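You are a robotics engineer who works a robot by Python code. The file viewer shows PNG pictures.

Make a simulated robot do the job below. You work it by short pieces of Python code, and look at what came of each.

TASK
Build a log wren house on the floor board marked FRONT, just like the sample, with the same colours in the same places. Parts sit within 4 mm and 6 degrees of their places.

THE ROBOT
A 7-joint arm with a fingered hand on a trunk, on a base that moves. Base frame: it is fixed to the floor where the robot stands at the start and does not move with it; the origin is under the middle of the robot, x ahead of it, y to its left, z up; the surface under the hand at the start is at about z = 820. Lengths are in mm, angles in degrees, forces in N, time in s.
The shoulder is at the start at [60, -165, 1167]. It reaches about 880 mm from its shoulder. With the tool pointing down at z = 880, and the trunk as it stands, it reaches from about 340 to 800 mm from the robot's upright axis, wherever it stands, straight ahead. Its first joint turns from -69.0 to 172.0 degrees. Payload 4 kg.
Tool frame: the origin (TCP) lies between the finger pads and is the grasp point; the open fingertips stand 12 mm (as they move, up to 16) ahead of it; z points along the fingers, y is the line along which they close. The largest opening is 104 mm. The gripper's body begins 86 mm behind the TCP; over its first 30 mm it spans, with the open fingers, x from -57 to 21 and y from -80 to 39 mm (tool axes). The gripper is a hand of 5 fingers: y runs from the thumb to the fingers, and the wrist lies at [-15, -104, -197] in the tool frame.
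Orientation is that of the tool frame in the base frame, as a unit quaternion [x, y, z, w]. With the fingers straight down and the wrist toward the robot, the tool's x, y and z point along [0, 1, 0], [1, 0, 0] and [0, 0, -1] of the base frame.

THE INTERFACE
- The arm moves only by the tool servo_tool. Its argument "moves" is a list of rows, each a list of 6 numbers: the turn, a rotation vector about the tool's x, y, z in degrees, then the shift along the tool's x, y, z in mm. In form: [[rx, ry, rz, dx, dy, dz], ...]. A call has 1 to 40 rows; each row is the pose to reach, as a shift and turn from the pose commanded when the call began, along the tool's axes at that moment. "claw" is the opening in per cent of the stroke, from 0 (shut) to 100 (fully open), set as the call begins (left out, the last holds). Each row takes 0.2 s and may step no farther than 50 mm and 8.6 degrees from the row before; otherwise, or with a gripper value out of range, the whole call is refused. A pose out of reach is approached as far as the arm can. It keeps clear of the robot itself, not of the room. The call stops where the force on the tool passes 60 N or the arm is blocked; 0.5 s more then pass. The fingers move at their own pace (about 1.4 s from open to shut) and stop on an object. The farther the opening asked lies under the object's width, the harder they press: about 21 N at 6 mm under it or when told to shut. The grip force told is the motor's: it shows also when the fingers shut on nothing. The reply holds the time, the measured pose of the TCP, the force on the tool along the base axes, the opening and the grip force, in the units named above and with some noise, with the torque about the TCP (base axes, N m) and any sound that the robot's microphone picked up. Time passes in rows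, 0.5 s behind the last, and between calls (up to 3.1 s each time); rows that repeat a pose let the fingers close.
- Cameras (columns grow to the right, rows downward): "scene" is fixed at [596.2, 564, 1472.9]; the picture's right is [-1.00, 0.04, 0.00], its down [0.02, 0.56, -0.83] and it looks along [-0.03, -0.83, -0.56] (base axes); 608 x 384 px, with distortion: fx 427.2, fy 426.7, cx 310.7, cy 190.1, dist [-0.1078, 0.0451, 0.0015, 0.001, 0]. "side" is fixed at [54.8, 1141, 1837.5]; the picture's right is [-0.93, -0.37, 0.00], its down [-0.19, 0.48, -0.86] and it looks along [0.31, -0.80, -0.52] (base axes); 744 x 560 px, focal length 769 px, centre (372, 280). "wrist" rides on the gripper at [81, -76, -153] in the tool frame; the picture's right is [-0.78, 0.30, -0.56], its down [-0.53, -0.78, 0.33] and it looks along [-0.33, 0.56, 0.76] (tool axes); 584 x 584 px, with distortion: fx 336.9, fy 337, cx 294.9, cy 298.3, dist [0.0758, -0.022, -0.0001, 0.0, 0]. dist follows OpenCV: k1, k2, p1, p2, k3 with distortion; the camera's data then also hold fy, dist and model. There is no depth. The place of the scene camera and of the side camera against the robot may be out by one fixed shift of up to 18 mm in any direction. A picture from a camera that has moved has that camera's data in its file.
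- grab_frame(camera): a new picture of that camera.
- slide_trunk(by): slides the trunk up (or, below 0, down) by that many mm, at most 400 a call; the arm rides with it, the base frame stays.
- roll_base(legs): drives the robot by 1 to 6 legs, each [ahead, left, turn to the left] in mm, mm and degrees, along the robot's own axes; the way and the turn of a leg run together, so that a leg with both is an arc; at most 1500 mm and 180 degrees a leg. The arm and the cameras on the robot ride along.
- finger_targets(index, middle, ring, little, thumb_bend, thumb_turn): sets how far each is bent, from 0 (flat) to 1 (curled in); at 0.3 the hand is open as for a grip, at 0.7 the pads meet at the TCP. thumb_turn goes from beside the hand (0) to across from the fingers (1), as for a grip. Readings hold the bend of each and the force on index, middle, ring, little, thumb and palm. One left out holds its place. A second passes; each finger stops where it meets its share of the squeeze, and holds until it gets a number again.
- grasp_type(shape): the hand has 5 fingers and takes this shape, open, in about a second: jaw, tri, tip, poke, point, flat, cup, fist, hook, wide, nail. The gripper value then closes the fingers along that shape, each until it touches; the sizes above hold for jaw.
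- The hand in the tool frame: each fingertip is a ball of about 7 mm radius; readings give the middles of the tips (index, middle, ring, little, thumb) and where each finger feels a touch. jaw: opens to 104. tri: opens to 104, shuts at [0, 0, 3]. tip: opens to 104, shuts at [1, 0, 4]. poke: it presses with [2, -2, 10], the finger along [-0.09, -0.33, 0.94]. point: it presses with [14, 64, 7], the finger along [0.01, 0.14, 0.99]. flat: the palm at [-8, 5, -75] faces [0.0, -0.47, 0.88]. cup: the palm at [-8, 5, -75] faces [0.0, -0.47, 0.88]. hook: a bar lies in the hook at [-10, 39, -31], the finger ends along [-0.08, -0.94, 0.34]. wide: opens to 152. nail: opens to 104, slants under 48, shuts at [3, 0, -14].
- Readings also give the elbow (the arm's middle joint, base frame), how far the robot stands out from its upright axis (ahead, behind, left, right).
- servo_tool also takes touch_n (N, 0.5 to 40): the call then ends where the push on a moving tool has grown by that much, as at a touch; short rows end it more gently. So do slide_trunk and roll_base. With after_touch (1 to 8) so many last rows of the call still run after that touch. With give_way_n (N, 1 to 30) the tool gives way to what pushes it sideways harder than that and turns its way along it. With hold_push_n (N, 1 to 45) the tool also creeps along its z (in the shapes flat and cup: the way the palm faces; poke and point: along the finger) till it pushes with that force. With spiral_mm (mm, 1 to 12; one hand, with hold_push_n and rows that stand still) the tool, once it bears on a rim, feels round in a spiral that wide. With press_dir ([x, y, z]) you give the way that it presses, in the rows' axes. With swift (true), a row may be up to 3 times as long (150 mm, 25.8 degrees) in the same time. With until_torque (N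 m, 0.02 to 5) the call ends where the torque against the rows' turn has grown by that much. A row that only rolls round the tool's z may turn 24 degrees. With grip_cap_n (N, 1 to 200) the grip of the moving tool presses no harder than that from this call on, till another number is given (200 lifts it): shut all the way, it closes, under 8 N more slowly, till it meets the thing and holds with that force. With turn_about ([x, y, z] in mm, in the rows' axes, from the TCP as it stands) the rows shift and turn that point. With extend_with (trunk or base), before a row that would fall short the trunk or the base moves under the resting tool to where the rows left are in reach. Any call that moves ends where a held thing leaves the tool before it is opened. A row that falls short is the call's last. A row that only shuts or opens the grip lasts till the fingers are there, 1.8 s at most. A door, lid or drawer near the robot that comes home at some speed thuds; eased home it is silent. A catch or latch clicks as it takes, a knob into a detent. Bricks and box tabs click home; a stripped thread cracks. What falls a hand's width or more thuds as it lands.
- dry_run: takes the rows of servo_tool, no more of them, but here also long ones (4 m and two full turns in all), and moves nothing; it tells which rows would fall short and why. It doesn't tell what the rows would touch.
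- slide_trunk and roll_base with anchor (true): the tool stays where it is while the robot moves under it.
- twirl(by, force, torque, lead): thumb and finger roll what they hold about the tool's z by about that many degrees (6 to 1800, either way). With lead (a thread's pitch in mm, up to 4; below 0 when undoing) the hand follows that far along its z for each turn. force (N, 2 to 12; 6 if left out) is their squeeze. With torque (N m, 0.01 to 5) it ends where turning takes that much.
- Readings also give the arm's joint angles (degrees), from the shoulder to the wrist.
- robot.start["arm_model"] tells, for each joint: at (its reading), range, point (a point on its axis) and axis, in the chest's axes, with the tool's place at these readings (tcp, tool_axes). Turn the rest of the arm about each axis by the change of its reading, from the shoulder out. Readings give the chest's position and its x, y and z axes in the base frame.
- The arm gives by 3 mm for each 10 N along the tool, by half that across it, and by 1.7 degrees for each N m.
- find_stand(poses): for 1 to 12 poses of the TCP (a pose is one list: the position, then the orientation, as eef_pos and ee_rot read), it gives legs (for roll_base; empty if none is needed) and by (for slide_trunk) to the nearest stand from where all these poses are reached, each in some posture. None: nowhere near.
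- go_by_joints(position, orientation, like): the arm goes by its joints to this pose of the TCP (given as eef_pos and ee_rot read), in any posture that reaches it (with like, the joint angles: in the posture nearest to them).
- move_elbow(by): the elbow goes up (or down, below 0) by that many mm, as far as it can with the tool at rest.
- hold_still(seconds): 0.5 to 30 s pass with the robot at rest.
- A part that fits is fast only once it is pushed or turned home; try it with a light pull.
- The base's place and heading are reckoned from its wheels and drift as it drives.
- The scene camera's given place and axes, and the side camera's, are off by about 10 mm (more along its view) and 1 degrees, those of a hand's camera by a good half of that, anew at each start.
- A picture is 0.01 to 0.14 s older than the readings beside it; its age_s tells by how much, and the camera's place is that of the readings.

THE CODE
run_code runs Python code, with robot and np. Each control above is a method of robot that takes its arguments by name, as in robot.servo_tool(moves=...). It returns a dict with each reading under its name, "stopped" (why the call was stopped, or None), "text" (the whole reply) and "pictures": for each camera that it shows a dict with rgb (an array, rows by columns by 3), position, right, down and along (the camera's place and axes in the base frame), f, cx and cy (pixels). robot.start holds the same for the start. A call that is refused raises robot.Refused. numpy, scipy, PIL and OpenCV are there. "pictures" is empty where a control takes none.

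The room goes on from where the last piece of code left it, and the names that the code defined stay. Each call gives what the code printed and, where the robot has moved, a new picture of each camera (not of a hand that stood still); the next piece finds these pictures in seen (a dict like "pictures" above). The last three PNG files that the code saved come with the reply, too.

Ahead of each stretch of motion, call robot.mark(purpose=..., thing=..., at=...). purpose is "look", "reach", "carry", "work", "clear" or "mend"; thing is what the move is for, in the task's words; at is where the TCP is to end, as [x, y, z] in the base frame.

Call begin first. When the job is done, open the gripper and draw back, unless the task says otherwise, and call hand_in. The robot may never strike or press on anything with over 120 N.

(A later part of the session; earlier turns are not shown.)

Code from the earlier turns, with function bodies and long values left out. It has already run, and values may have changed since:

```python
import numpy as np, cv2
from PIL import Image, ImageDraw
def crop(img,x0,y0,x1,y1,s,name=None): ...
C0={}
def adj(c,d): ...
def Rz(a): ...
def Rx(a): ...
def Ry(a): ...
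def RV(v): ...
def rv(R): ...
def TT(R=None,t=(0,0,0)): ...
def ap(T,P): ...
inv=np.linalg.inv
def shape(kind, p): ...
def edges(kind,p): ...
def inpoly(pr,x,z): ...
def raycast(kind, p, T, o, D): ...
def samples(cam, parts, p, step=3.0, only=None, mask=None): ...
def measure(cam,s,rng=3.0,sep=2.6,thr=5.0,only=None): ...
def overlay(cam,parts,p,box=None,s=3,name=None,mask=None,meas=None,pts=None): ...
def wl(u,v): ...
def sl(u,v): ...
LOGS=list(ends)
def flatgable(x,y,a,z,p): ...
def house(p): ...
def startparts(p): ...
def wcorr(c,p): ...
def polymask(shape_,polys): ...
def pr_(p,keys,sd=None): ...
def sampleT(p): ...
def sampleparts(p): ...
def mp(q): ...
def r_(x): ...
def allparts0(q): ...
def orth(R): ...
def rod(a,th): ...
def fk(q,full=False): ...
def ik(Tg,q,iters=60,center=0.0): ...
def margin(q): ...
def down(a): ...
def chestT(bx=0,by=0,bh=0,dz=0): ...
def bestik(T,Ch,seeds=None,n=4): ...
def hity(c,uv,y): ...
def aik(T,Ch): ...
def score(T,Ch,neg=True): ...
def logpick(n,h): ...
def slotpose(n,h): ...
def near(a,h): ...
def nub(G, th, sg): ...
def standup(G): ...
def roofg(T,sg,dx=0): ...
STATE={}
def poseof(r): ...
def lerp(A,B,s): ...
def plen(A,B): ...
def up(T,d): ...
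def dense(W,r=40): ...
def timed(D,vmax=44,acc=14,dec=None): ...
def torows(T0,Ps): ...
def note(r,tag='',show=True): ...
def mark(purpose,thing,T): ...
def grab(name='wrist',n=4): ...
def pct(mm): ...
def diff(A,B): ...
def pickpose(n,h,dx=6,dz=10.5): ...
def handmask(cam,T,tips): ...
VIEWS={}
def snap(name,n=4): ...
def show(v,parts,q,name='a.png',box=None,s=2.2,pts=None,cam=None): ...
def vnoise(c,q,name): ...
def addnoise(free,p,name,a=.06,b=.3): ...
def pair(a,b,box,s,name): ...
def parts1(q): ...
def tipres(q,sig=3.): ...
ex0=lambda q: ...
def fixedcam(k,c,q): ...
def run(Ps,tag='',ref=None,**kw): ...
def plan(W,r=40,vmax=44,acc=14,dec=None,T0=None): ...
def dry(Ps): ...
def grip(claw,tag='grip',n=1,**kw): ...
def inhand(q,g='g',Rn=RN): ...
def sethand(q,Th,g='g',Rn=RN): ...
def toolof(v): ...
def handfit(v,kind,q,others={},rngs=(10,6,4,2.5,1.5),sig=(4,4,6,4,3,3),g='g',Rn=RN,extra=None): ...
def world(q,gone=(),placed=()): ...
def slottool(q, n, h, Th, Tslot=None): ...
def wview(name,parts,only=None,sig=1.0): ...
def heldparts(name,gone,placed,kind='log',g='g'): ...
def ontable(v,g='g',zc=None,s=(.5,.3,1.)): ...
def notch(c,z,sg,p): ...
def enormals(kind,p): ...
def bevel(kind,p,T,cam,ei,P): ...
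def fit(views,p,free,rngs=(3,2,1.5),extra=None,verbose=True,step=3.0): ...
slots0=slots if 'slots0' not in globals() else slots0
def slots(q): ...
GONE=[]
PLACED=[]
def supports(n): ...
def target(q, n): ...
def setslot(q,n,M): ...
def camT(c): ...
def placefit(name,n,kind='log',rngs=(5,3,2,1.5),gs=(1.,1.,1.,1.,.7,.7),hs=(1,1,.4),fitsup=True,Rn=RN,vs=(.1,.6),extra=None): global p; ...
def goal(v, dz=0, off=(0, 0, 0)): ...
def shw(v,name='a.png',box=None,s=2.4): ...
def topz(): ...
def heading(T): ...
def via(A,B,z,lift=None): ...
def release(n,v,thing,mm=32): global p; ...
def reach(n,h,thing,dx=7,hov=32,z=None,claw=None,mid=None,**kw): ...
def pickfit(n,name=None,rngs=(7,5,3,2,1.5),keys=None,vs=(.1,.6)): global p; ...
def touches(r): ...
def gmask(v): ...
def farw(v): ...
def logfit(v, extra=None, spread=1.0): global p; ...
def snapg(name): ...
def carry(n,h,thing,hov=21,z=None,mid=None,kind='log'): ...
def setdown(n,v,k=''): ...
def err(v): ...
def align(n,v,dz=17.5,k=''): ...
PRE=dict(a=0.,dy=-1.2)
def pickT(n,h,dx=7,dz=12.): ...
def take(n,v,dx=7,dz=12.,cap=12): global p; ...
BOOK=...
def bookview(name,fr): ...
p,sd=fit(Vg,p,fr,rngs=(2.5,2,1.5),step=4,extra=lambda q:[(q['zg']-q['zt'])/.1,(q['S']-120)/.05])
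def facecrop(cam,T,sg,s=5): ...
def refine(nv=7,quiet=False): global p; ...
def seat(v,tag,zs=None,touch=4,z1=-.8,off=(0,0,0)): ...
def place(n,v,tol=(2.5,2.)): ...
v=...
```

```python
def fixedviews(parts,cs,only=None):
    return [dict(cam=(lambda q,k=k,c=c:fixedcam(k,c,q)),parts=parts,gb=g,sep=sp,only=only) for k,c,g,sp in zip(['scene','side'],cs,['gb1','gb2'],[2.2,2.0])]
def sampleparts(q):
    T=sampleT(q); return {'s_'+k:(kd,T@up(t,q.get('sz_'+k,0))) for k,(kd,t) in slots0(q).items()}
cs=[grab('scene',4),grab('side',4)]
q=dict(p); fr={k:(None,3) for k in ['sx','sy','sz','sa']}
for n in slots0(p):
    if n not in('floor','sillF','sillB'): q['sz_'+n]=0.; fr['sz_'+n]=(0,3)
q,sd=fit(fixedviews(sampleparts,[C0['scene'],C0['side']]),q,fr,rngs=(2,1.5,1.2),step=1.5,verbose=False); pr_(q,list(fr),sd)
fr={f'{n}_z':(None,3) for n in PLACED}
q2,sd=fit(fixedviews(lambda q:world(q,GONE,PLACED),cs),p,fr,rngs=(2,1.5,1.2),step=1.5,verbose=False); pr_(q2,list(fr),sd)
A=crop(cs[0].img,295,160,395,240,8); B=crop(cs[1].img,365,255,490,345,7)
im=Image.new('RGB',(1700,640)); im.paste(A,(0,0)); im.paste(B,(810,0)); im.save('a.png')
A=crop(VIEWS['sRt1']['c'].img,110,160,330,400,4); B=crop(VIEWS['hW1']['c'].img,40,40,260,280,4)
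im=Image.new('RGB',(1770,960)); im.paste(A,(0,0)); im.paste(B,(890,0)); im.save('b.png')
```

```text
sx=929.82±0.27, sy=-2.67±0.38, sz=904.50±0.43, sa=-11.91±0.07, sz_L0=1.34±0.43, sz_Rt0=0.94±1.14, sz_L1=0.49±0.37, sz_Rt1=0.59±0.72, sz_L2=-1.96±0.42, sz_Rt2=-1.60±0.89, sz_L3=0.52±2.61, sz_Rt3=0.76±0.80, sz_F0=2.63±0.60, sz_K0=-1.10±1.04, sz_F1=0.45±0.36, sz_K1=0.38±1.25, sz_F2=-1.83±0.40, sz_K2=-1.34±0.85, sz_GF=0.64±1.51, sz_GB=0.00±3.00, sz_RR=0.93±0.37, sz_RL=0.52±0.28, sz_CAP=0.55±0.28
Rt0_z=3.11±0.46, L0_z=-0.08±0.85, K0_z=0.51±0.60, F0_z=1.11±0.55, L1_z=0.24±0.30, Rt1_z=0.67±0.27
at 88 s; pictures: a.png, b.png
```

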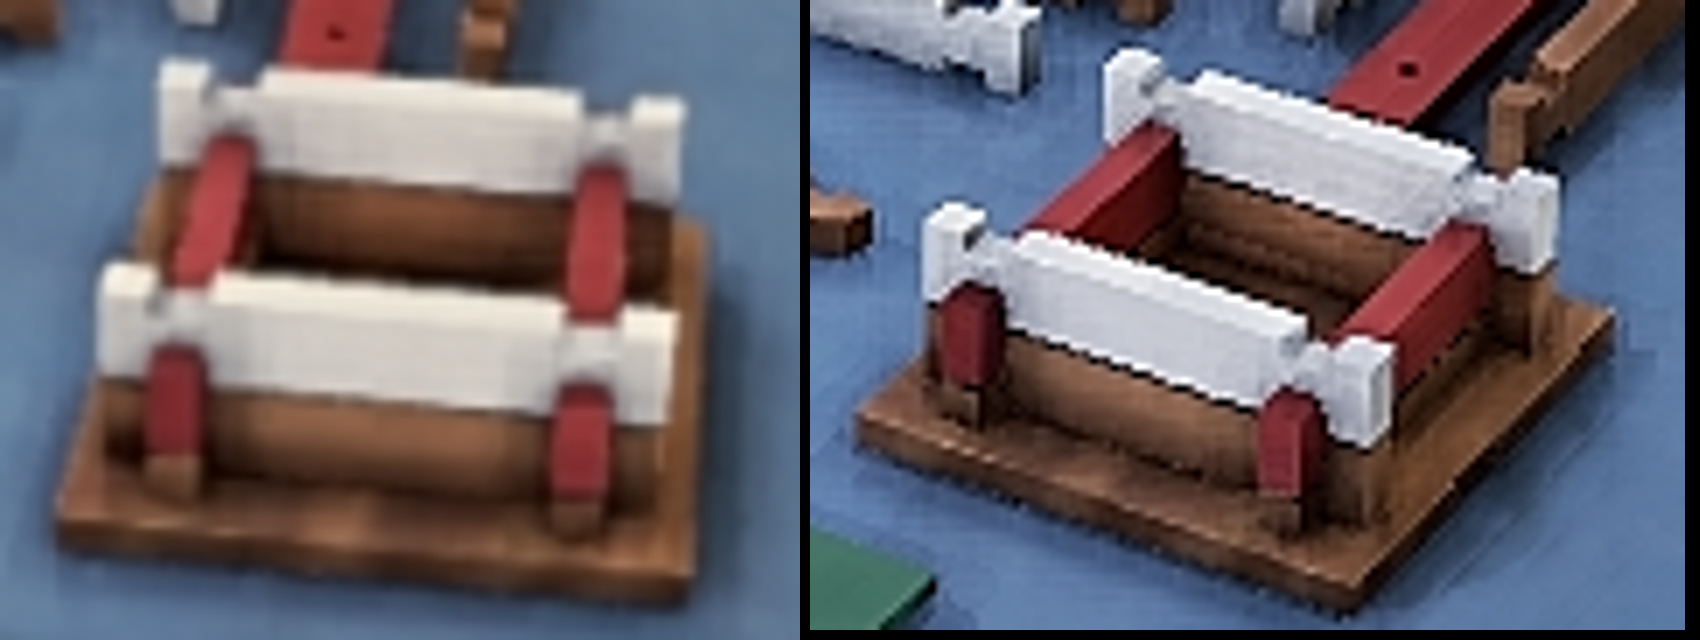

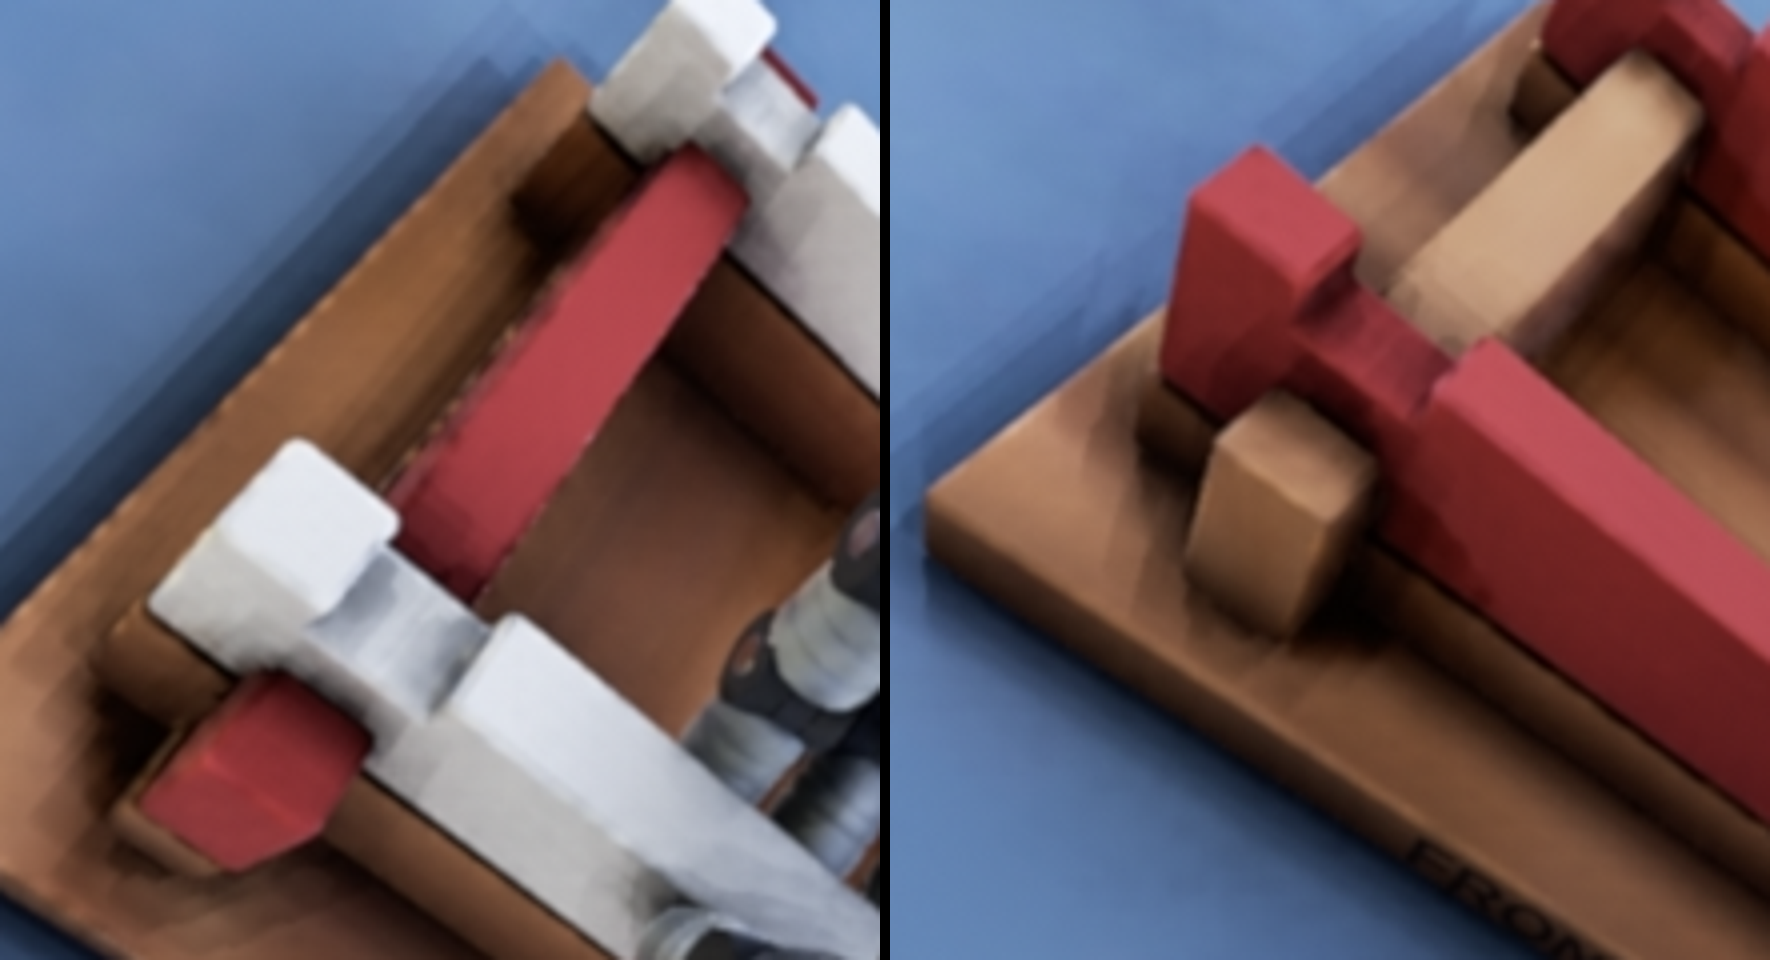

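```python
PRE.update(a=1.,dy=0)
w=take('W3',v,dx=5)
v=carry('F1',-12,'white log')
if v:
    shw(v,'b.png',s=1.8)
    if v['hin']>.6:
        v=place('F1',v); shw(v,s=2)
```

```text
[down W3] t=89.4 pos=[527.7, -638.2, 847.7] F=[-0.1, 0.4, -0.1] gap=28.9 grip=0.0 ff=[0.0, 0.0, 0.1, 0.0, 0.1, 0.0] q=[68, 78, -86, 57, 106, -37, -17] stop=None
     ["joints allow a turn about the tool's z of: [120.0, -30.0]"]
     meas-cmd [ 1.05  0.5  -1.95] [-0.19 -0.02  0.26]
[grip] t=91.0 pos=[527.5, -638.4, 847.9] F=[0.0, 0.0, -0.1] gap=9.8 grip=11.9 ff=[7.6, 1.9, 2.3, 0.0, 11.9, 0.0] q=[68, 78, -86, 57, 106, -37, -17] stop=None
     ['mean force: [0.03, -0.1, 0.04]', 'touch: [[6.6, 8.1, 3.4], [-10.9, 5.2, 3.5], [-27.0, 3.1, 0.3], -, [-0.6, -8.7, 2.8]]', "joints allow a turn about the tool's z of: [120.0, -30.0]"]
     meas-cmd [ 0.85  0.3  -1.75] [-0.19 -0.02  0.26]
  in hand [-0.31  0.01  8.63 -4.02 -1.73 11.6 ] inl 259 / 270 touch yaw 7.0 y -1.7
[hover F1] t=95.0 pos=[433.4, -305.7, 926.8] F=[-0.1, 0.3, -0.9] gap=9.8 grip=12.0 ff=[6.3, 1.6, 3.1, 0.0, 11.2, 0.1] q=[69, 91, -78, 131, 55, -58, 53] stop=None
     ['touch: [[6.1, 7.8, 4.5], [-9.6, 4.9, 4.0], [-27.0, 3.1, 0.5], -, [-1.0, -10.9, 3.1]]', "joints allow a turn about the tool's z of: [120.0, -210.0]"]
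     meas-cmd [-0.79 -0.26 -3.05] [ 0.06 -0.07  0.24]
  in hand [-0.15  0.17  6.32 -4.43 -1.92 11.64] inl 239 / 271 touch yaw 7.0 y -2.6
 fit hF1: med 0.15 n 1954 house-inl 0.70; g [-0.18  0.23  6.31 -4.43 -1.96 11.6 ] house [ 490.7  -319.84  -11.25] view [-0.07  0.04 -0.04 -0.77 -0.29  1.16]
   part - target (house frame): pos [-1.13 -1.   18.25] rot [0.45 0.09 2.36]
[align F1] t=96.0 pos=[435.8, -303.7, 927.8] F=[-0.2, -0.7, 0.3] gap=9.8 grip=12.0 ff=[6.2, 1.6, 3.0, 0.0, 11.2, 0.1] q=[69, 90, -78, 132, 54, -60, 56] stop=None
     ['touch: [[6.4, 6.8, 3.7], [-10.3, 5.2, 4.1], [-27.0, 3.4, 0.2], -, [-1.8, -10.1, 3.3]]', "joints allow a turn about the tool's z of: [110.0, -220.0]"]
     meas-cmd [ 0.13  0.98 -1.27] [0.11 0.03 0.41]
 fit aF1: med 0.16 n 1863 house-inl 0.74; g [-0.18  0.29  6.29 -4.44 -1.94 11.66] house [ 490.59 -319.88  -11.26] view [ 0.01 -0.04 -0.05  0.68  0.12 -0.72]
   part - target (house frame): pos [ 0.97  0.5  18.41] rot [-0.03  0.15  0.19]
[seat F1] t=98.2 pos=[434.9, -305.9, 911.5] F=[-1.0, -0.5, 0.4] gap=9.9 grip=12.1 ff=[6.7, 2.0, 1.8, 0.1, 10.7, 0.0] q=[67, 89, -79, 131, 49, -58, 59] stop=stopped in row 7: the force on the tool changed by as much as was asked; the commanded pose now lies on the row's line, as far along as the tool got
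     ['touch: [[6.5, 7.2, 4.1], [-9.8, 5.9, 4.3], [-26.5, 3.8, -1.3], -, [-0.8, -8.9, 2.8]]', "joints allow a turn about the tool's z of: [110.0, -220.0]", "stopped in row 7: the force on the tool changed by as much as was asked; the commanded pose now lies on the row's line, as far along as the tool got"]
 fit sF1: med 0.16 n 1797 house-inl 0.77; g [-0.53  0.54  5.91 -4.34 -1.71 11.44] house [ 490.71 -319.91  -11.27] view [ 0.02 -0.08 -0.09 -0.02  0.23  1.15]
   part - target (house frame): pos [0.27 0.15 1.49] rot [ 0.33 -0.61  0.21]
SEATED
at 98 s; pictures: scene, wrist, side, b.png, a.png
```

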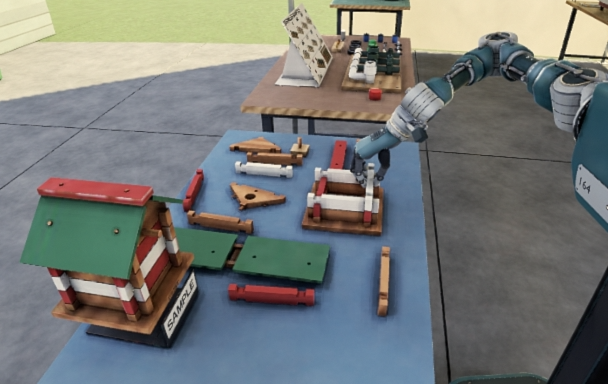

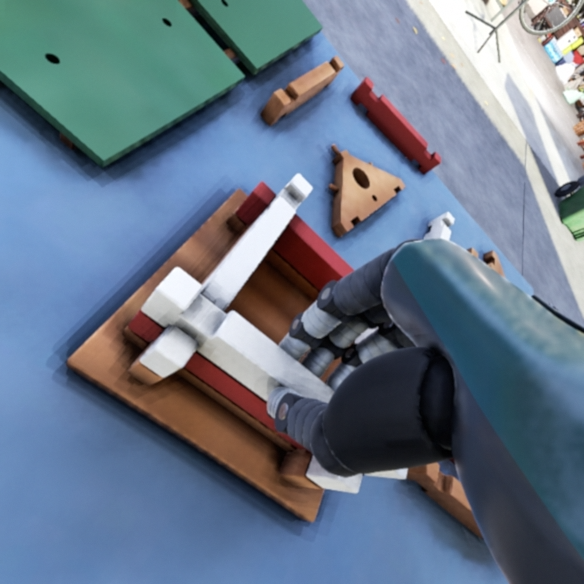

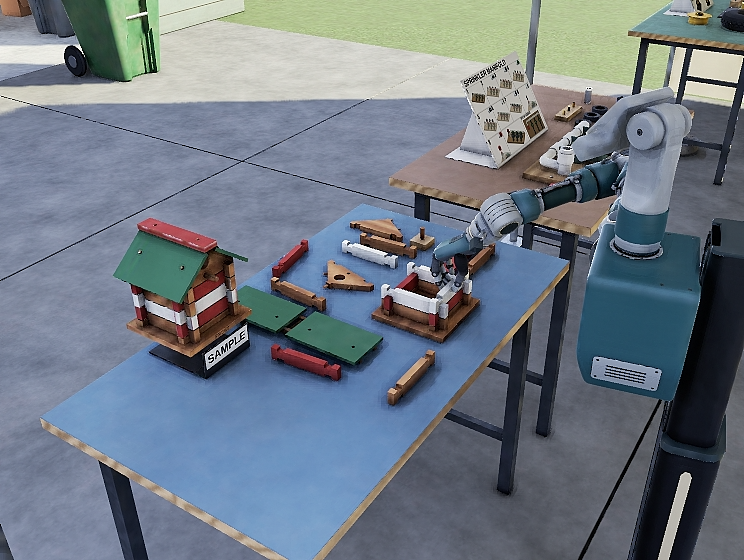

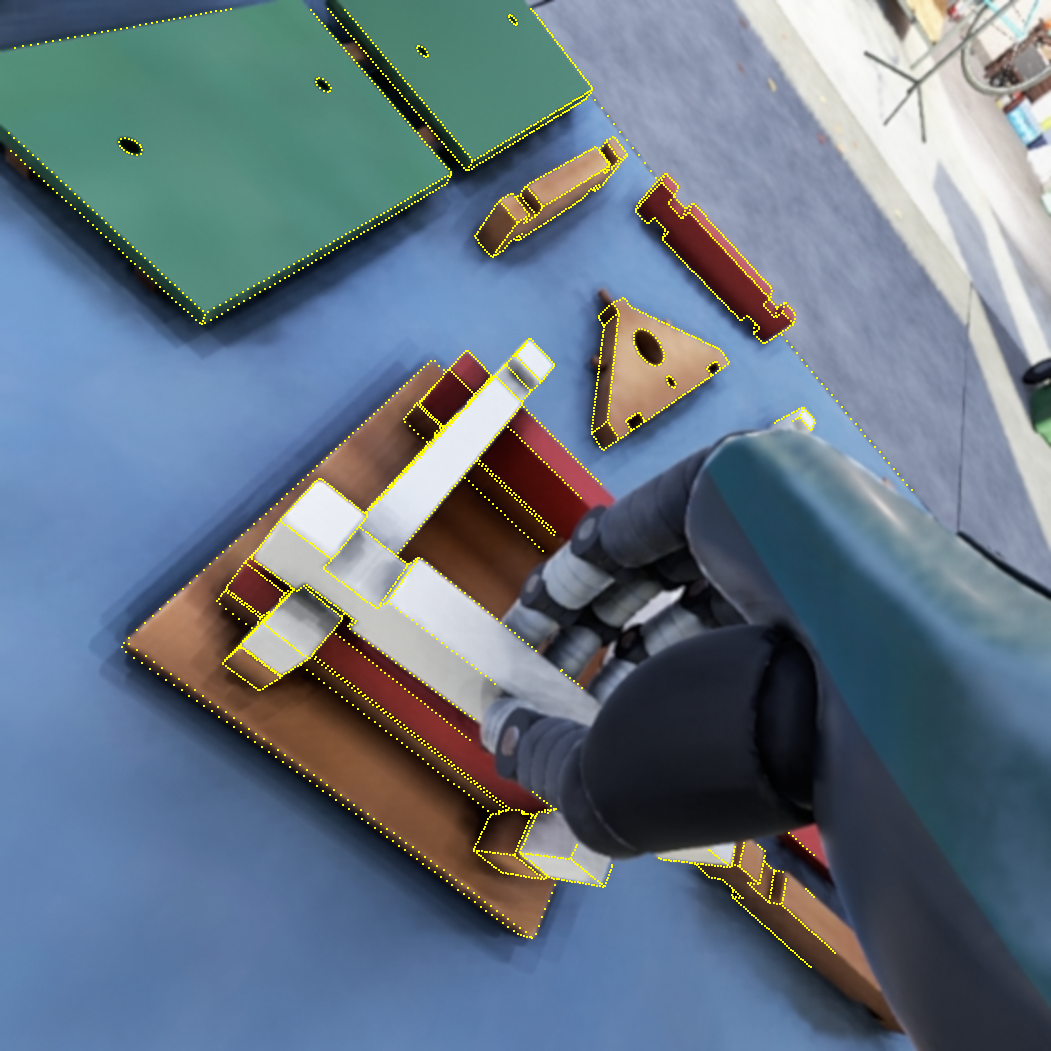

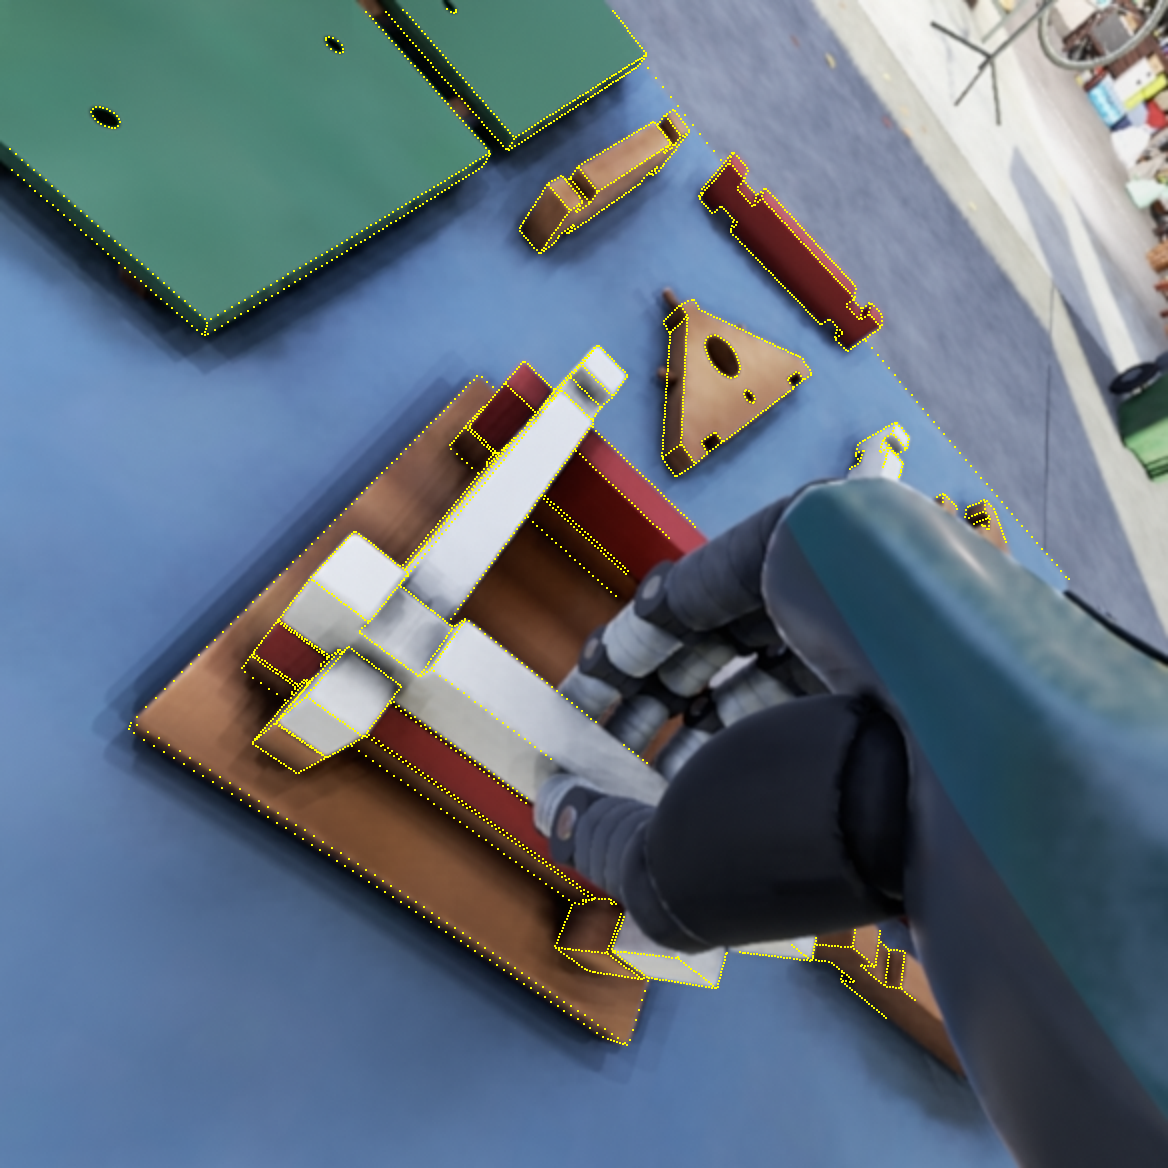

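```python
vF1=v
Hs=house(p); SL=slots0(p); SP=startparts(p); zt=p['zt']
GF,GB=SP['gF'][1],SP['gB'][1]
def lp(n,h): return [pickT(n,h),up(pickT(n,h),60)]
def sp_(n,h,dz=12): 
    T=TT(down(p['ha']+h-(5 if 0 else -5)),(Hs@SL[n][1])[:3,3]+[0,0,dz]); return [T,up(T,45)]
L={}
for n,hs in dict(Wfar=(77,-103),Bmid=(81,-99),Bfar=(74,-106),Rfar=(-3,),R1=(82,),B3=(-12,),B1=(-12,168)).items():
    for h in hs: L[f'{n}@{h}']=lp(n,h)
for n,hs in dict(K1=(0,180),K2=(0,180),F2=(0,180),L2=(90,),Rt2=(90,),L3=(90,),Rt3=(90,)).items():
    for h in hs: L[f'{n}@{h}']=sp_(n,h)
for h in(0,180): L[f'GB@{h}']=sp_('GB',h,58); L[f'GF@{h}']=sp_('GF',h,62)
for th in (15,30,45): L[f'gFtip{th}']=[nub(GF,th,1),nub(standup(GF),th,1)]
for th in (0,15): L[f'gBtip{th}']=[nub(GB,th,-1),nub(standup(GB),th,-1)]
for h in(62,-118): L[f'gFre{h}']=[TT(down(h),standup(GF)[:3,3]+[0,0,62])]
for h in(78,-102): L[f'gBre{h}']=[TT(down(h),standup(GB)[:3,3]+[0,0,58])]
L['gBdir']=[nub(Hs@SL['GB'][1],15,-1)]
L['perch']=[TT(down(-28),(598,-627,870)),TT(down(-28),(721,-394,870))]
for sg in(1,-1):
    L[f'ro1{sg}']=[roofg(SP['ro1'][1],sg)]; L[f'RR{sg}']=[roofg(Hs@SL['RR'][1],sg)]; L[f'RL{sg}']=[roofg(Hs@SL['RL'][1],sg)]
L['ro21']=[roofg(SP['ro2'][1],1,-30)]
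L['cap']=[TT(down(-11),(480,-590,835))]; L['CAP']=[TT(down(78),(Hs@SL['CAP'][1])[:3,3]+[0,0,10])]
def table(stands,dzs=(-100,0,200),keys=None):
    keys=keys or list(L); print(' '*10,*[f'{str(s_).replace(" ",""):>15}' for s_ in stands])
    for k in keys:
        print(f'{k:10}',*[' '+'/'.join((lambda m:f'{int(m):4d}' if m>-10 else '   .')(min(score(T,chestT(*s_,dz))[0] for T in L[k])) for dz in dzs) for s_ in stands])
table([(0,0,0),(60,0,0),(60,-100,0),(150,0,0),(150,-100,0),(250,-100,0),(250,-250,0),(280,-200,-12)])
```

```text
(0,0,0)        (60,0,0)     (60,-100,0)       (150,0,0)    (150,-100,0)    (250,-100,0)    (250,-250,0)  (280,-200,-12)
Wfar@77        ./   ./   .     ./   ./   .     ./   ./   .     4/   ./   .    28/  33/   .    30/  38/  40    38/  39/  56    37/  44/  54
Wfar@-103      ./   ./   .    18/   7/   .    18/  25/   .    19/  26/  17    16/  20/  35     9/  17/  26    11/   9/  13    15/  14/  17
Bmid@81        ./   ./   .     ./   ./   .     ./   ./   .     ./   ./   .    21/  26/   .    21/  32/  28    33/  42/  53    32/  39/  49
Bmid@-99       ./   ./   .    24/  16/   .    22/  27/   .    20/  28/  19    15/  22/  39     8/  16/  33     8/  14/  17    13/  18/  22
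Bfar@74        ./   ./   .     ./   ./   .     ./   ./   .    35/  37/   .    42/  47/  -8    47/  51/  52    48/  49/  50    49/  50/  44
Bfar@-106      ./   ./   .     ./   ./   .     ./   ./   .    14/  18/   .    12/  16/   .    13/  11/  15    11/   9/  11    13/  10/   9
Rfar@-3        ./   ./   .     ./   ./   .     ./   ./   .    29/  22/   .    45/  40/   .    51/  56/  46    48/  50/  53    50/  52/  48
R1@82         42/  38/   .    47/  52/  29    43/  41/  20    43/  44/  54    48/  49/  41    26/  27/  45    31/  31/  27    26/  26/  24
B3@-12        44/  45/  54    35/  36/  22    22/  23/  -2    20/  22/   2    14/  15/  -2    -1/   5/  11     ./   ./  -4     ./   ./  15
B1@-12        10/  11/  30     0/   1/  22    12/  13/  26     ./   ./  13     2/   3/  16     ./   ./   7    -6/  -7/   5     ./   ./   7
B1@168        20/  28/  33    23/  32/  38    24/  33/  35    20/  21/  38    28/  29/  40    11/  13/  31    18/  19/  21    13/  14/  21
K1@0          36/  36/  48    24/  24/  36    17/  17/  30     9/   9/  23     0/   0/  16     ./   ./   3     ./   ./   4     ./   ./   3
K1@180        -2/   3/   .     2/  10/   7     7/  14/  19     3/  10/  19    10/  16/  28     9/  19/  32    20/  22/  34    19/  21/  34
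K2@0          37/  36/  44    25/  24/  33    18/  17/  26    10/   9/   .     2/   0/  12     ./   ./  -7     ./   ./  -5     ./   ./   .
K2@180        -5/   2/   0     0/   7/  10     4/  12/  21     0/   6/  20     7/  14/  26     9/  16/  30    17/  22/  31    15/  21/  31
F2@0          13/  11/  22     3/   2/   .     ./   ./   7     ./   ./   3     ./   ./   .     ./   ./   .     ./   ./   .     ./   ./   .
F2@180         1/   9/  20     2/   9/  25    10/  17/  27    -2/   3/  26    12/  16/  26    -6/   ./   9     3/   2/  13     2/   0/  11
L2@90         32/  40/  50    33/  39/  49    32/  31/  41    23/  22/  33    14/  13/  25     ./   ./  10     ./   ./   7     ./   ./   7
Rt2@90        24/  32/  41    20/  31/  44    32/  36/  47    26/  34/  -4    21/  20/  32     7/   6/  19     ./   ./   5     ./   ./   8
L3@90         29/  37/  48    31/  39/  46    33/  31/  38    24/  22/  30    15/  13/  21    -7/   ./   6     ./   ./   3     ./   ./   3
Rt3@90        22/  31/  42    17/  29/  44    30/  36/  44    22/  31/  -3    23/  20/  -8     9/   6/  15     ./   ./   1     ./   ./   4
GB@0          35/  36/  39    29/  24/  28    22/  17/  21    14/   9/  10     6/   0/   5     ./   ./   .     ./   ./   .     ./   ./   .
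GF@0          17/  12/  16     8/   2/   6     1/   ./  -6     ./   ./   .     ./   ./   .     ./   ./   .     ./   ./   .     ./   ./   .
GB@180         ./  -2/   2    -6/   2/  13    -1/   7/  20    -4/   4/  19     2/  11/  24     4/  10/  25    10/  21/  26     8/  20/  25
GF@180        -3/   5/  18    -2/   3/  21     4/  13/  25    -6/   0/  20     7/  13/  20     0/   ./   3     8/   2/   6     7/   0/   5
gFtip15        ./   ./   .     ./   ./   .     ./   ./   .     ./   ./   .     ./   ./   .     0/   5/   .     3/   2/   .     3/   1/   .
gFtip30        ./   ./   .     ./   ./   .     ./   ./   .     ./   ./   .     ./   ./   .     7/   4/   .     9/  11/   .     8/  11/   .
gFtip45        ./   ./   .     ./   ./   .     ./   ./   .     ./   ./   .     ./   ./   .     0/   2/   .    -3/  -6/   .    -2/  -3/   .
gBtip0         ./   ./   .     ./   ./   .     ./   ./   .     ./   ./   .     ./   ./   .     ./   ./   .     ./   ./   .     ./  -9/   .
gBtip15        ./   ./   .     ./   ./   .     ./   ./   .     ./   ./   .     ./   ./   .     ./   ./   .     ./  -6/   .    -8/   ./   .
gFre62         ./   ./   .    10/  -2/   .    40/  38/   .    36/  43/  17    44/  51/  44    40/  42/  62    26/  28/  48    30/  32/  52
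gFre-118       ./   ./   .    15/  15/   .    12/  18/   .    12/  19/  31    12/  16/  23     9/   6/  12     1/  -4/   4     4/   0/   5
gBre78         ./   ./   .     ./   ./   .     ./   ./   .     ./   ./   .     ./   ./   .    18/  21/   .    33/  40/  40    29/  36/  26
gBre-102       ./   ./   .     ./   ./   .     ./   ./   .    14/   6/   .    24/  29/   .    17/  25/  44    14/  17/  27    17/  21/  32
gBdir          7/  11/  13     3/   7/   9     3/  -1/   2     ./   ./   7     ./   ./  -3     ./   ./   .     ./  -1/  -6     ./   ./   .
perch         39/  35/   .    48/  52/  20    44/  51/  47    44/  46/  46    36/  39/  60    15/  19/  36     2/   6/  30     9/  12/  35
ro11          46/  46/   .    51/  54/  36    56/  57/  38    38/  43/  64    37/  42/  57    16/  21/  46    26/  30/  44    23/  28/  42
RR1           16/  19/  16    17/  19/  21    19/  29/  31    15/  13/  -4    16/  13/  -5     9/  17/   0     ./  -9/  -4     2/   4/   4
RL1           -3/   0/   9    -3/   0/   9     0/   1/   0    -1/  -2/   1     2/   0/   2     5/  11/   5    -2/   1/   0     0/   0/  -2
ro1-1         16/  20/   .    16/  16/  21    15/  15/   .     6/   2/  12     6/   2/  10     4/   6/   4     4/   5/   1     5/   5/   0
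RR-1          16/  23/  46     6/  16/  42    16/  22/  31    26/  21/  27    15/   9/  16     1/   ./   3     ./   ./   .     ./   ./   .
RL-1          23/  31/  43    23/  27/  40    28/  33/  39    18/  15/  22    20/  14/  21     3/   ./   4    14/   8/  15    10/   4/  12
ro21           ./   ./   .     ./   ./   .     ./   ./   .    36/  29/   .    41/  34/   .    52/  59/  42    46/  44/  32    39/  38/  27
cap           52/  59/  34    44/  49/  46    33/  38/  63    30/  37/  35    23/  28/  35     9/  21/  -2     ./   ./  27     ./   3/  32
CAP           26/  35/  47    24/  32/  46    33/  32/  35    24/  27/  31    22/  15/  19     8/   0/   5    -6/   ./   .     1/   ./   .
at 98 s; pictures: none, as the robot has not moved
```

```python
keys=['Wfar@77','K1@180','B1@168','L2@90','B3@-12','Rt2@90','R1@82','F2@180','Rfar@-3','K2@0','K2@180','Bfar@74','L3@90','Bmid@81','Bmid@-99','Rt3@90','K1@0']
table([(125,-70,0),(135,-90,0),(150,-90,0),(120,-110,0),(150,-60,0),(110,-130,0),(140,-110,-6)],dzs=(-40,20,80),keys=keys)
```

```text
(125,-70,0)     (135,-90,0)     (150,-90,0)    (120,-110,0)     (150,-60,0)    (110,-130,0)   (140,-110,-6)
Wfar@77       25/  17/  -9    29/  30/  20    30/  34/  28    29/  30/  19    27/  27/  15    30/  31/  20    31/  32/  22
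K1@180        11/  15/  20    13/  17/  22    12/  18/  22    14/  18/  21    11/  16/  18    14/  19/  22    17/  19/  23
B1@168        30/  31/  35    30/  31/  35    27/  29/  32    34/  36/  38    24/  26/  30    33/  39/  38    33/  36/  36
L2@90         20/  20/  22    16/  17/  18    14/  14/  16    18/  18/  20    16/  16/  18    19/  19/  21    17/  17/  19
B3@-12        21/  23/  27    17/  18/  22    16/  17/  21    14/  16/  20    17/  21/  27    12/  14/  18    13/  15/  19
Rt2@90        28/  29/  20    24/  24/  26    22/  22/  24    24/  24/  26    26/  26/  28    24/  24/  25    23/  23/  25
R1@82         52/  52/  50    51/  50/  48    47/  49/  49    47/  46/  44    45/  47/  50    43/  42/  40    41/  40/  38
F2@180        11/  17/  22    13/  18/  21    14/  17/  18    17/  19/  23    10/  13/  18    18/  23/  24    19/  22/  23
Rfar@-3       27/  19/  -6    35/  29/  18    42/  37/  28    30/  23/   8    38/  32/  22    27/  19/  -6    32/  26/  12
K2@0           6/   6/   8     3/   3/   5     0/   0/   2     5/   5/   6     3/   3/   .     6/   6/   7     4/   4/   6
K2@180        10/  13/  18    12/  14/  19    11/  15/  20    11/  17/  18     8/  14/  17    13/  17/  21    13/  17/  21
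Bfar@74       37/  32/  22    43/  39/  30    44/  45/  37    38/  33/  23    43/  42/  34    35/  29/  18    40/  35/  25
L3@90         20/  20/  20    17/  17/  17    14/  14/  14    18/  18/  19    16/  16/  17    19/  19/  20    18/  17/  18
Bmid@81        3/   ./   .    22/  16/   .    23/  25/  11    23/  17/  -8    17/   5/   .    25/  21/   2    24/  21/   4
Bmid@-99      24/  28/  32    21/  26/  30    21/  25/  30    21/  24/  29    20/  25/  30    21/  26/  29    20/  25/  29
Rt3@90        29/  28/  29    24/  24/  25    22/  22/  22    24/  24/  25    26/  26/  27    24/  24/  24    23/  23/  24
K1@0           6/   7/   9     3/   4/   6     1/   1/   4     5/   5/   8     3/   ./   6     6/   6/   9     4/   5/   7
at 98 s; pictures: none, as the robot has not moved
```

```python
lib14=r'''
WD=np.eye(4) if 'WD' not in globals() else WD
POSED=LOGS+['h','cap','blk','ro1','ro2','gF','gB','tb','s']
def fixedcam(k,c,q):
    c=adj(c,np.array([q[f'{k}{j}'] for j in range(6)])); T=WD@camT(c); c.R=T[:3,:3]; c.t=T[:3,3]; return c
def shiftworld(D):
    global WD
    a=rv(D[:3,:3])[2]; WD=D@WD
    for n in POSED:
        p[n+'x'],p[n+'y']=ap(D,(p[n+'x'],p[n+'y'],0))[:2]; p[n+'a']+=a
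def roll(legs,tag='roll',**kw):
    T0=STATE['T'].copy(); r=note(robot.roll_base(legs=legs,**kw),tag); STATE['cmd']=STATE['T']@inv(T0)@STATE['cmd']; BOOK.clear()
    print('    base',r['robot x, y, heading'],'chest',r['chest position']); return r
def trunk(by,**kw):
    T0=STATE['T'].copy(); r=note(robot.slide_trunk(by=by,**kw),'trunk'); STATE['cmd']=STATE['T']@inv(T0)@STATE['cmd']; print('    chest',r['chest position']); return r
def reloc(name,only=None,held=None,R=8,parts=None):
    # find the drift of the wheels' reckoning (x, y, turn) from one hand picture
    v=VIEWS[name] if name in VIEWS else snap(name); c0=wcorr(v['c'],p); W_=parts or world(p,GONE,PLACED); o=v['T'][:3,3]*[1,1,0]
    def Dm(q): return TT(None,o+[q['dx'],q['dy'],0])@TT(Rz(q['da']))@TT(None,-o)
    def cam(q):
        T=inv(Dm(q))@camT(c0); c=c0.copy(); c.R=T[:3,:3]; c.t=T[:3,3]; return c
    best=None
    for dx,dy in [(0,0)]+[(R*np.cos(a)*s,R*np.sin(a)*s) for s in(.5,1) for a in np.arange(6)*np.pi/3+s*1.05]:
        q=dict(p,dx=dx,dy=dy,da=0.)
        q,sd=fit([dict(cam=cam,parts=lambda q:W_,mask=v['mask'],only=only)],q,dict(dx=(None,10),dy=(None,10),da=(None,1.5)),rngs=(8,5,3,2),verbose=False,step=4)
        if best is None or sd['inl']>best[1]['inl']: best=(q,sd)
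        if sd['inl']>.72*sd['n']: break
    q,sd=best; print(' drift',np.array([q['dx'],q['dy'],q['da']]),'inl',sd['inl'],'/',sd['n']); return Dm(q)
'''
open('lib14.py','w').write(lib14); exec(lib14)
release('F1',vF1,'white log',32)
run(plan([up(STATE['cmd'],50)]),'lift')
Tg=pickT('Wfar',77); mark('reach','white log',Tg)
roll([[136,-101,0]])
Th=up(Tg,40); Ps=plan([up(Th,STATE['cmd'][2,3]-Th[2,3]-20),Th],r=60); d=dry(Ps); print(d)
if d.startswith('every'):
    run(Ps,'hover Wfar'); snap('rl1'); D=reloc('rl1'); shiftworld(D)
    v=pickfit('Wfar'); shw(v)
```

```text
[open] t=99.6 pos=[434.9, -304.5, 910.5] F=[0.4, -0.5, -1.0] gap=29.7 grip=0.1 ff=[0.1, 0.0, 0.0, 0.1, 0.0, 0.0] q=[66, 89, -79, 131, 49, -58, 59] stop=None
     ['mean force: [0.25, 0.06, 0.67]', "joints allow a turn about the tool's z of: [110.0, -220.0]"]
     meas-cmd [-0.   1.4 -1. ] [-0.  0. -0.]
[lift] t=100.8 pos=[434.3, -304.4, 960.2] F=[0.8, 0.0, -0.9] gap=30.3 grip=0.0 ff=[0.0, 0.0, 0.0, 0.0, 0.1, 0.0] q=[71, 91, -74, 133, 59, -64, 54] stop=None
     ["joints allow a turn about the tool's z of: [110.0, -220.0]"]
     meas-cmd [-0.6  1.5 -1.3] [-0.    0.    0.16]
[roll] t=102.7 pos=[569.7, -406.2, 959.4] F=[-0.3, 0.0, 0.7] gap=30.3 grip=0.0 ff=[0.0, 0.0, 0.0, 0.0, 0.0, 0.0] q=[71, 90, -74, 132, 59, -64, 54] stop=None
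    base [137.6, -98.0, -0.0] chest [138.0, -104.7, 1170.5]
every row is in reach
fingertips at the last pose, as now bent (base frame): [[699.0, -477.0, 884.0], [716.0, -480.0, 884.0], [732.0, -482.0, 888.0], [747.0, -484.0, 900.0], [696.0, -524.0, 885.0]]
[hover Wfar] t=106.8 pos=[701.3, -500.4, 887.5] F=[0.5, 0.1, -0.2] gap=30.3 grip=0.0 ff=[0.0, 0.0, 0.0, 0.0, 0.0, 0.0] q=[70, 59, -70, 55, 117, -84, -88] stop=None
     ["joints allow a turn about the tool's z of: [260.0, -50.0]"]
     meas-cmd [ 0.43  3.14 -0.91] [-0.02 -0.23  0.44]
 drift [0.3  3.08 0.09] inl 556 / 966
 fit hWfar: med 0.26; Wfar moved by [-0.29  0.13 -0.  ] inliers 202 / 232 house [ 490.85 -317.2   -11.18] view [-0.02 -0.03  0.    0.32  3.24 -1.31]
at 107 s; pictures: scene, wrist, side, a.png
```

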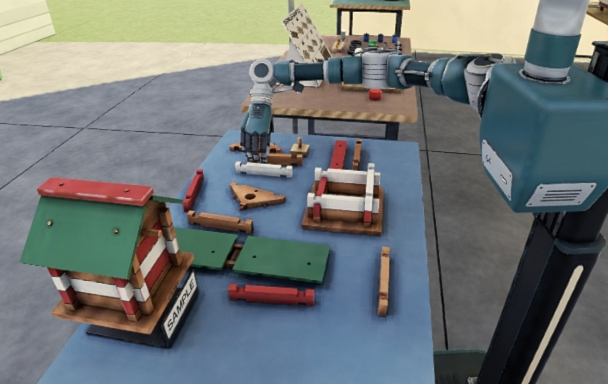

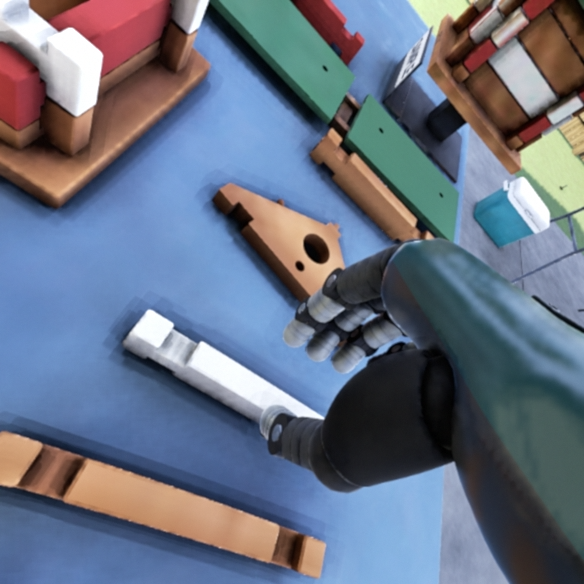

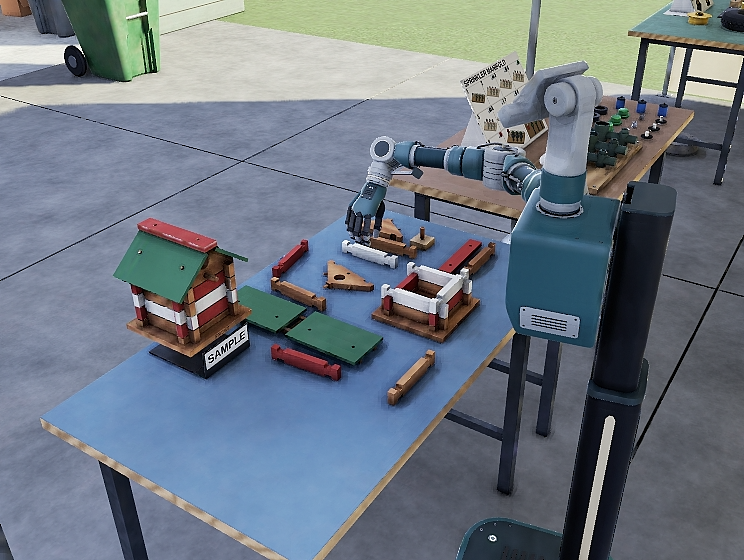

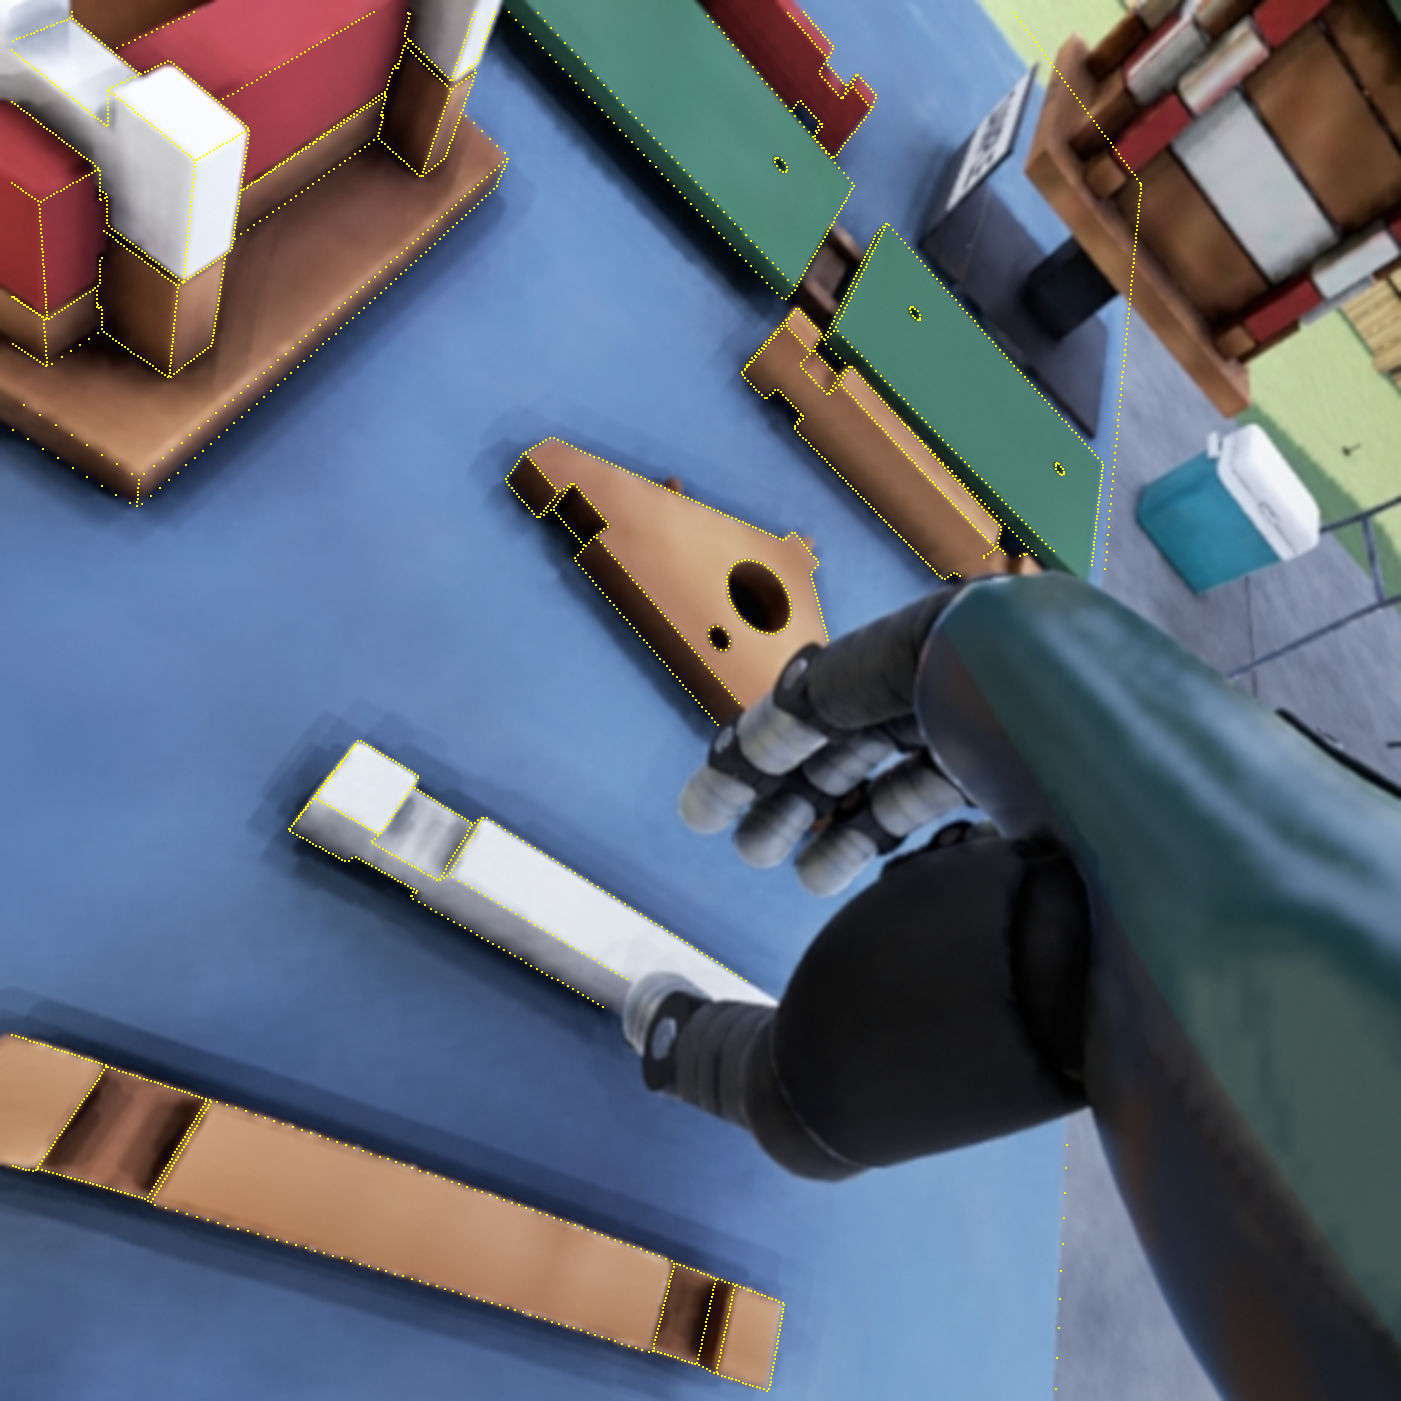

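```python
def fold(name):
    v=VIEWS[name]; d=[p[f'{name}_{j}'] for j in range(6)]; o=wcorr(v['c'],p).t*[1,1,0]
    shiftworld(inv(TT(None,o+[d[3],d[4],0])@TT(Rz(d[2]))@TT(None,-o)))
    for j in (2,3,4): p[f'{name}_{j}']=0.
fold('hWfar'); v=pickfit('Wfar')
w=take('Wfar',v)
v=carry('K1',172,'white log')
if v: shw(v,s=2.2)
```

```text
fit hWfar: med 0.26; Wfar moved by [ 0.01  0.04 -0.01] inliers 201 / 232 house [ 490.52 -320.37  -11.2 ] view [-0.04 -0.03 -0.01 -0.    0.1  -1.22]
[down Wfar] t=108.1 pos=[700.3, -502.9, 849.4] F=[-0.3, 0.6, -1.6] gap=30.3 grip=0.1 ff=[0.0, 0.1, 0.1, 0.0, 0.0, 0.1] q=[66, 57, -69, 51, 117, -81, -92] stop=None
     ["joints allow a turn about the tool's z of: [260.0, -30.0]"]
     meas-cmd [-0.2   3.67  0.25] [-0.06 -0.32  0.29]
[grip] t=109.7 pos=[700.7, -503.0, 849.7] F=[-0.2, -0.2, 0.7] gap=7.2 grip=12.2 ff=[9.2, 1.4, 3.4, 0.0, 13.9, 0.1] q=[66, 57, -69, 51, 117, -81, -92] stop=None
     ['mean force: [0.14, -0.24, 0.34]', 'touch: [[5.7, 7.1, 5.0], [-10.1, 5.2, 2.9], [-27.1, 2.1, 1.8], -, [-0.2, -10.2, 4.1]]', "joints allow a turn about the tool's z of: [260.0, -30.0]"]
     meas-cmd [0.2  3.57 0.55] [-0.06 -0.32  0.41]
  in hand [-0.15  0.12  5.62 -7.33 -2.52 12.02] inl 243 / 267 touch yaw 6.1 y -3.0
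[hover K1] t=113.9 pos=[546.3, -337.7, 928.5] F=[-0.7, -0.3, -0.1] gap=7.2 grip=11.4 ff=[8.3, 0.8, 4.1, 0.0, 13.3, 0.0] q=[89, 55, -96, 99, 116, -107, -129] stop=None
     ['touch: [[5.6, 6.2, 5.0], [-10.1, 4.8, 3.6], [-27.9, 1.9, -0.2], -, [-0.4, -10.0, 3.4]]', "joints allow a turn about the tool's z of: [280.0, -60.0]"]
     meas-cmd [-0.29  2.32 -1.76] [ 0.06 -0.    0.24]
  in hand [ 0.79 -1.34  7.6  -7.97 -3.11 11.52] inl 227 / 244 touch yaw 6.2 y -2.8
 fit hK1: med 0.34 n 1291 house-inl 0.68; g [ 0.76 -1.32  7.59 -7.98 -3.14 11.48] house [ 490.19 -320.51  -11.18] view [ 0.02  0.01  0.03 -0.35 -0.06  0.34]
   part - target (house frame): pos [-0.79  2.07 19.4 ] rot [ 1.36 -0.85 -1.62]
at 114 s; pictures: scene, wrist, side, a.png
```

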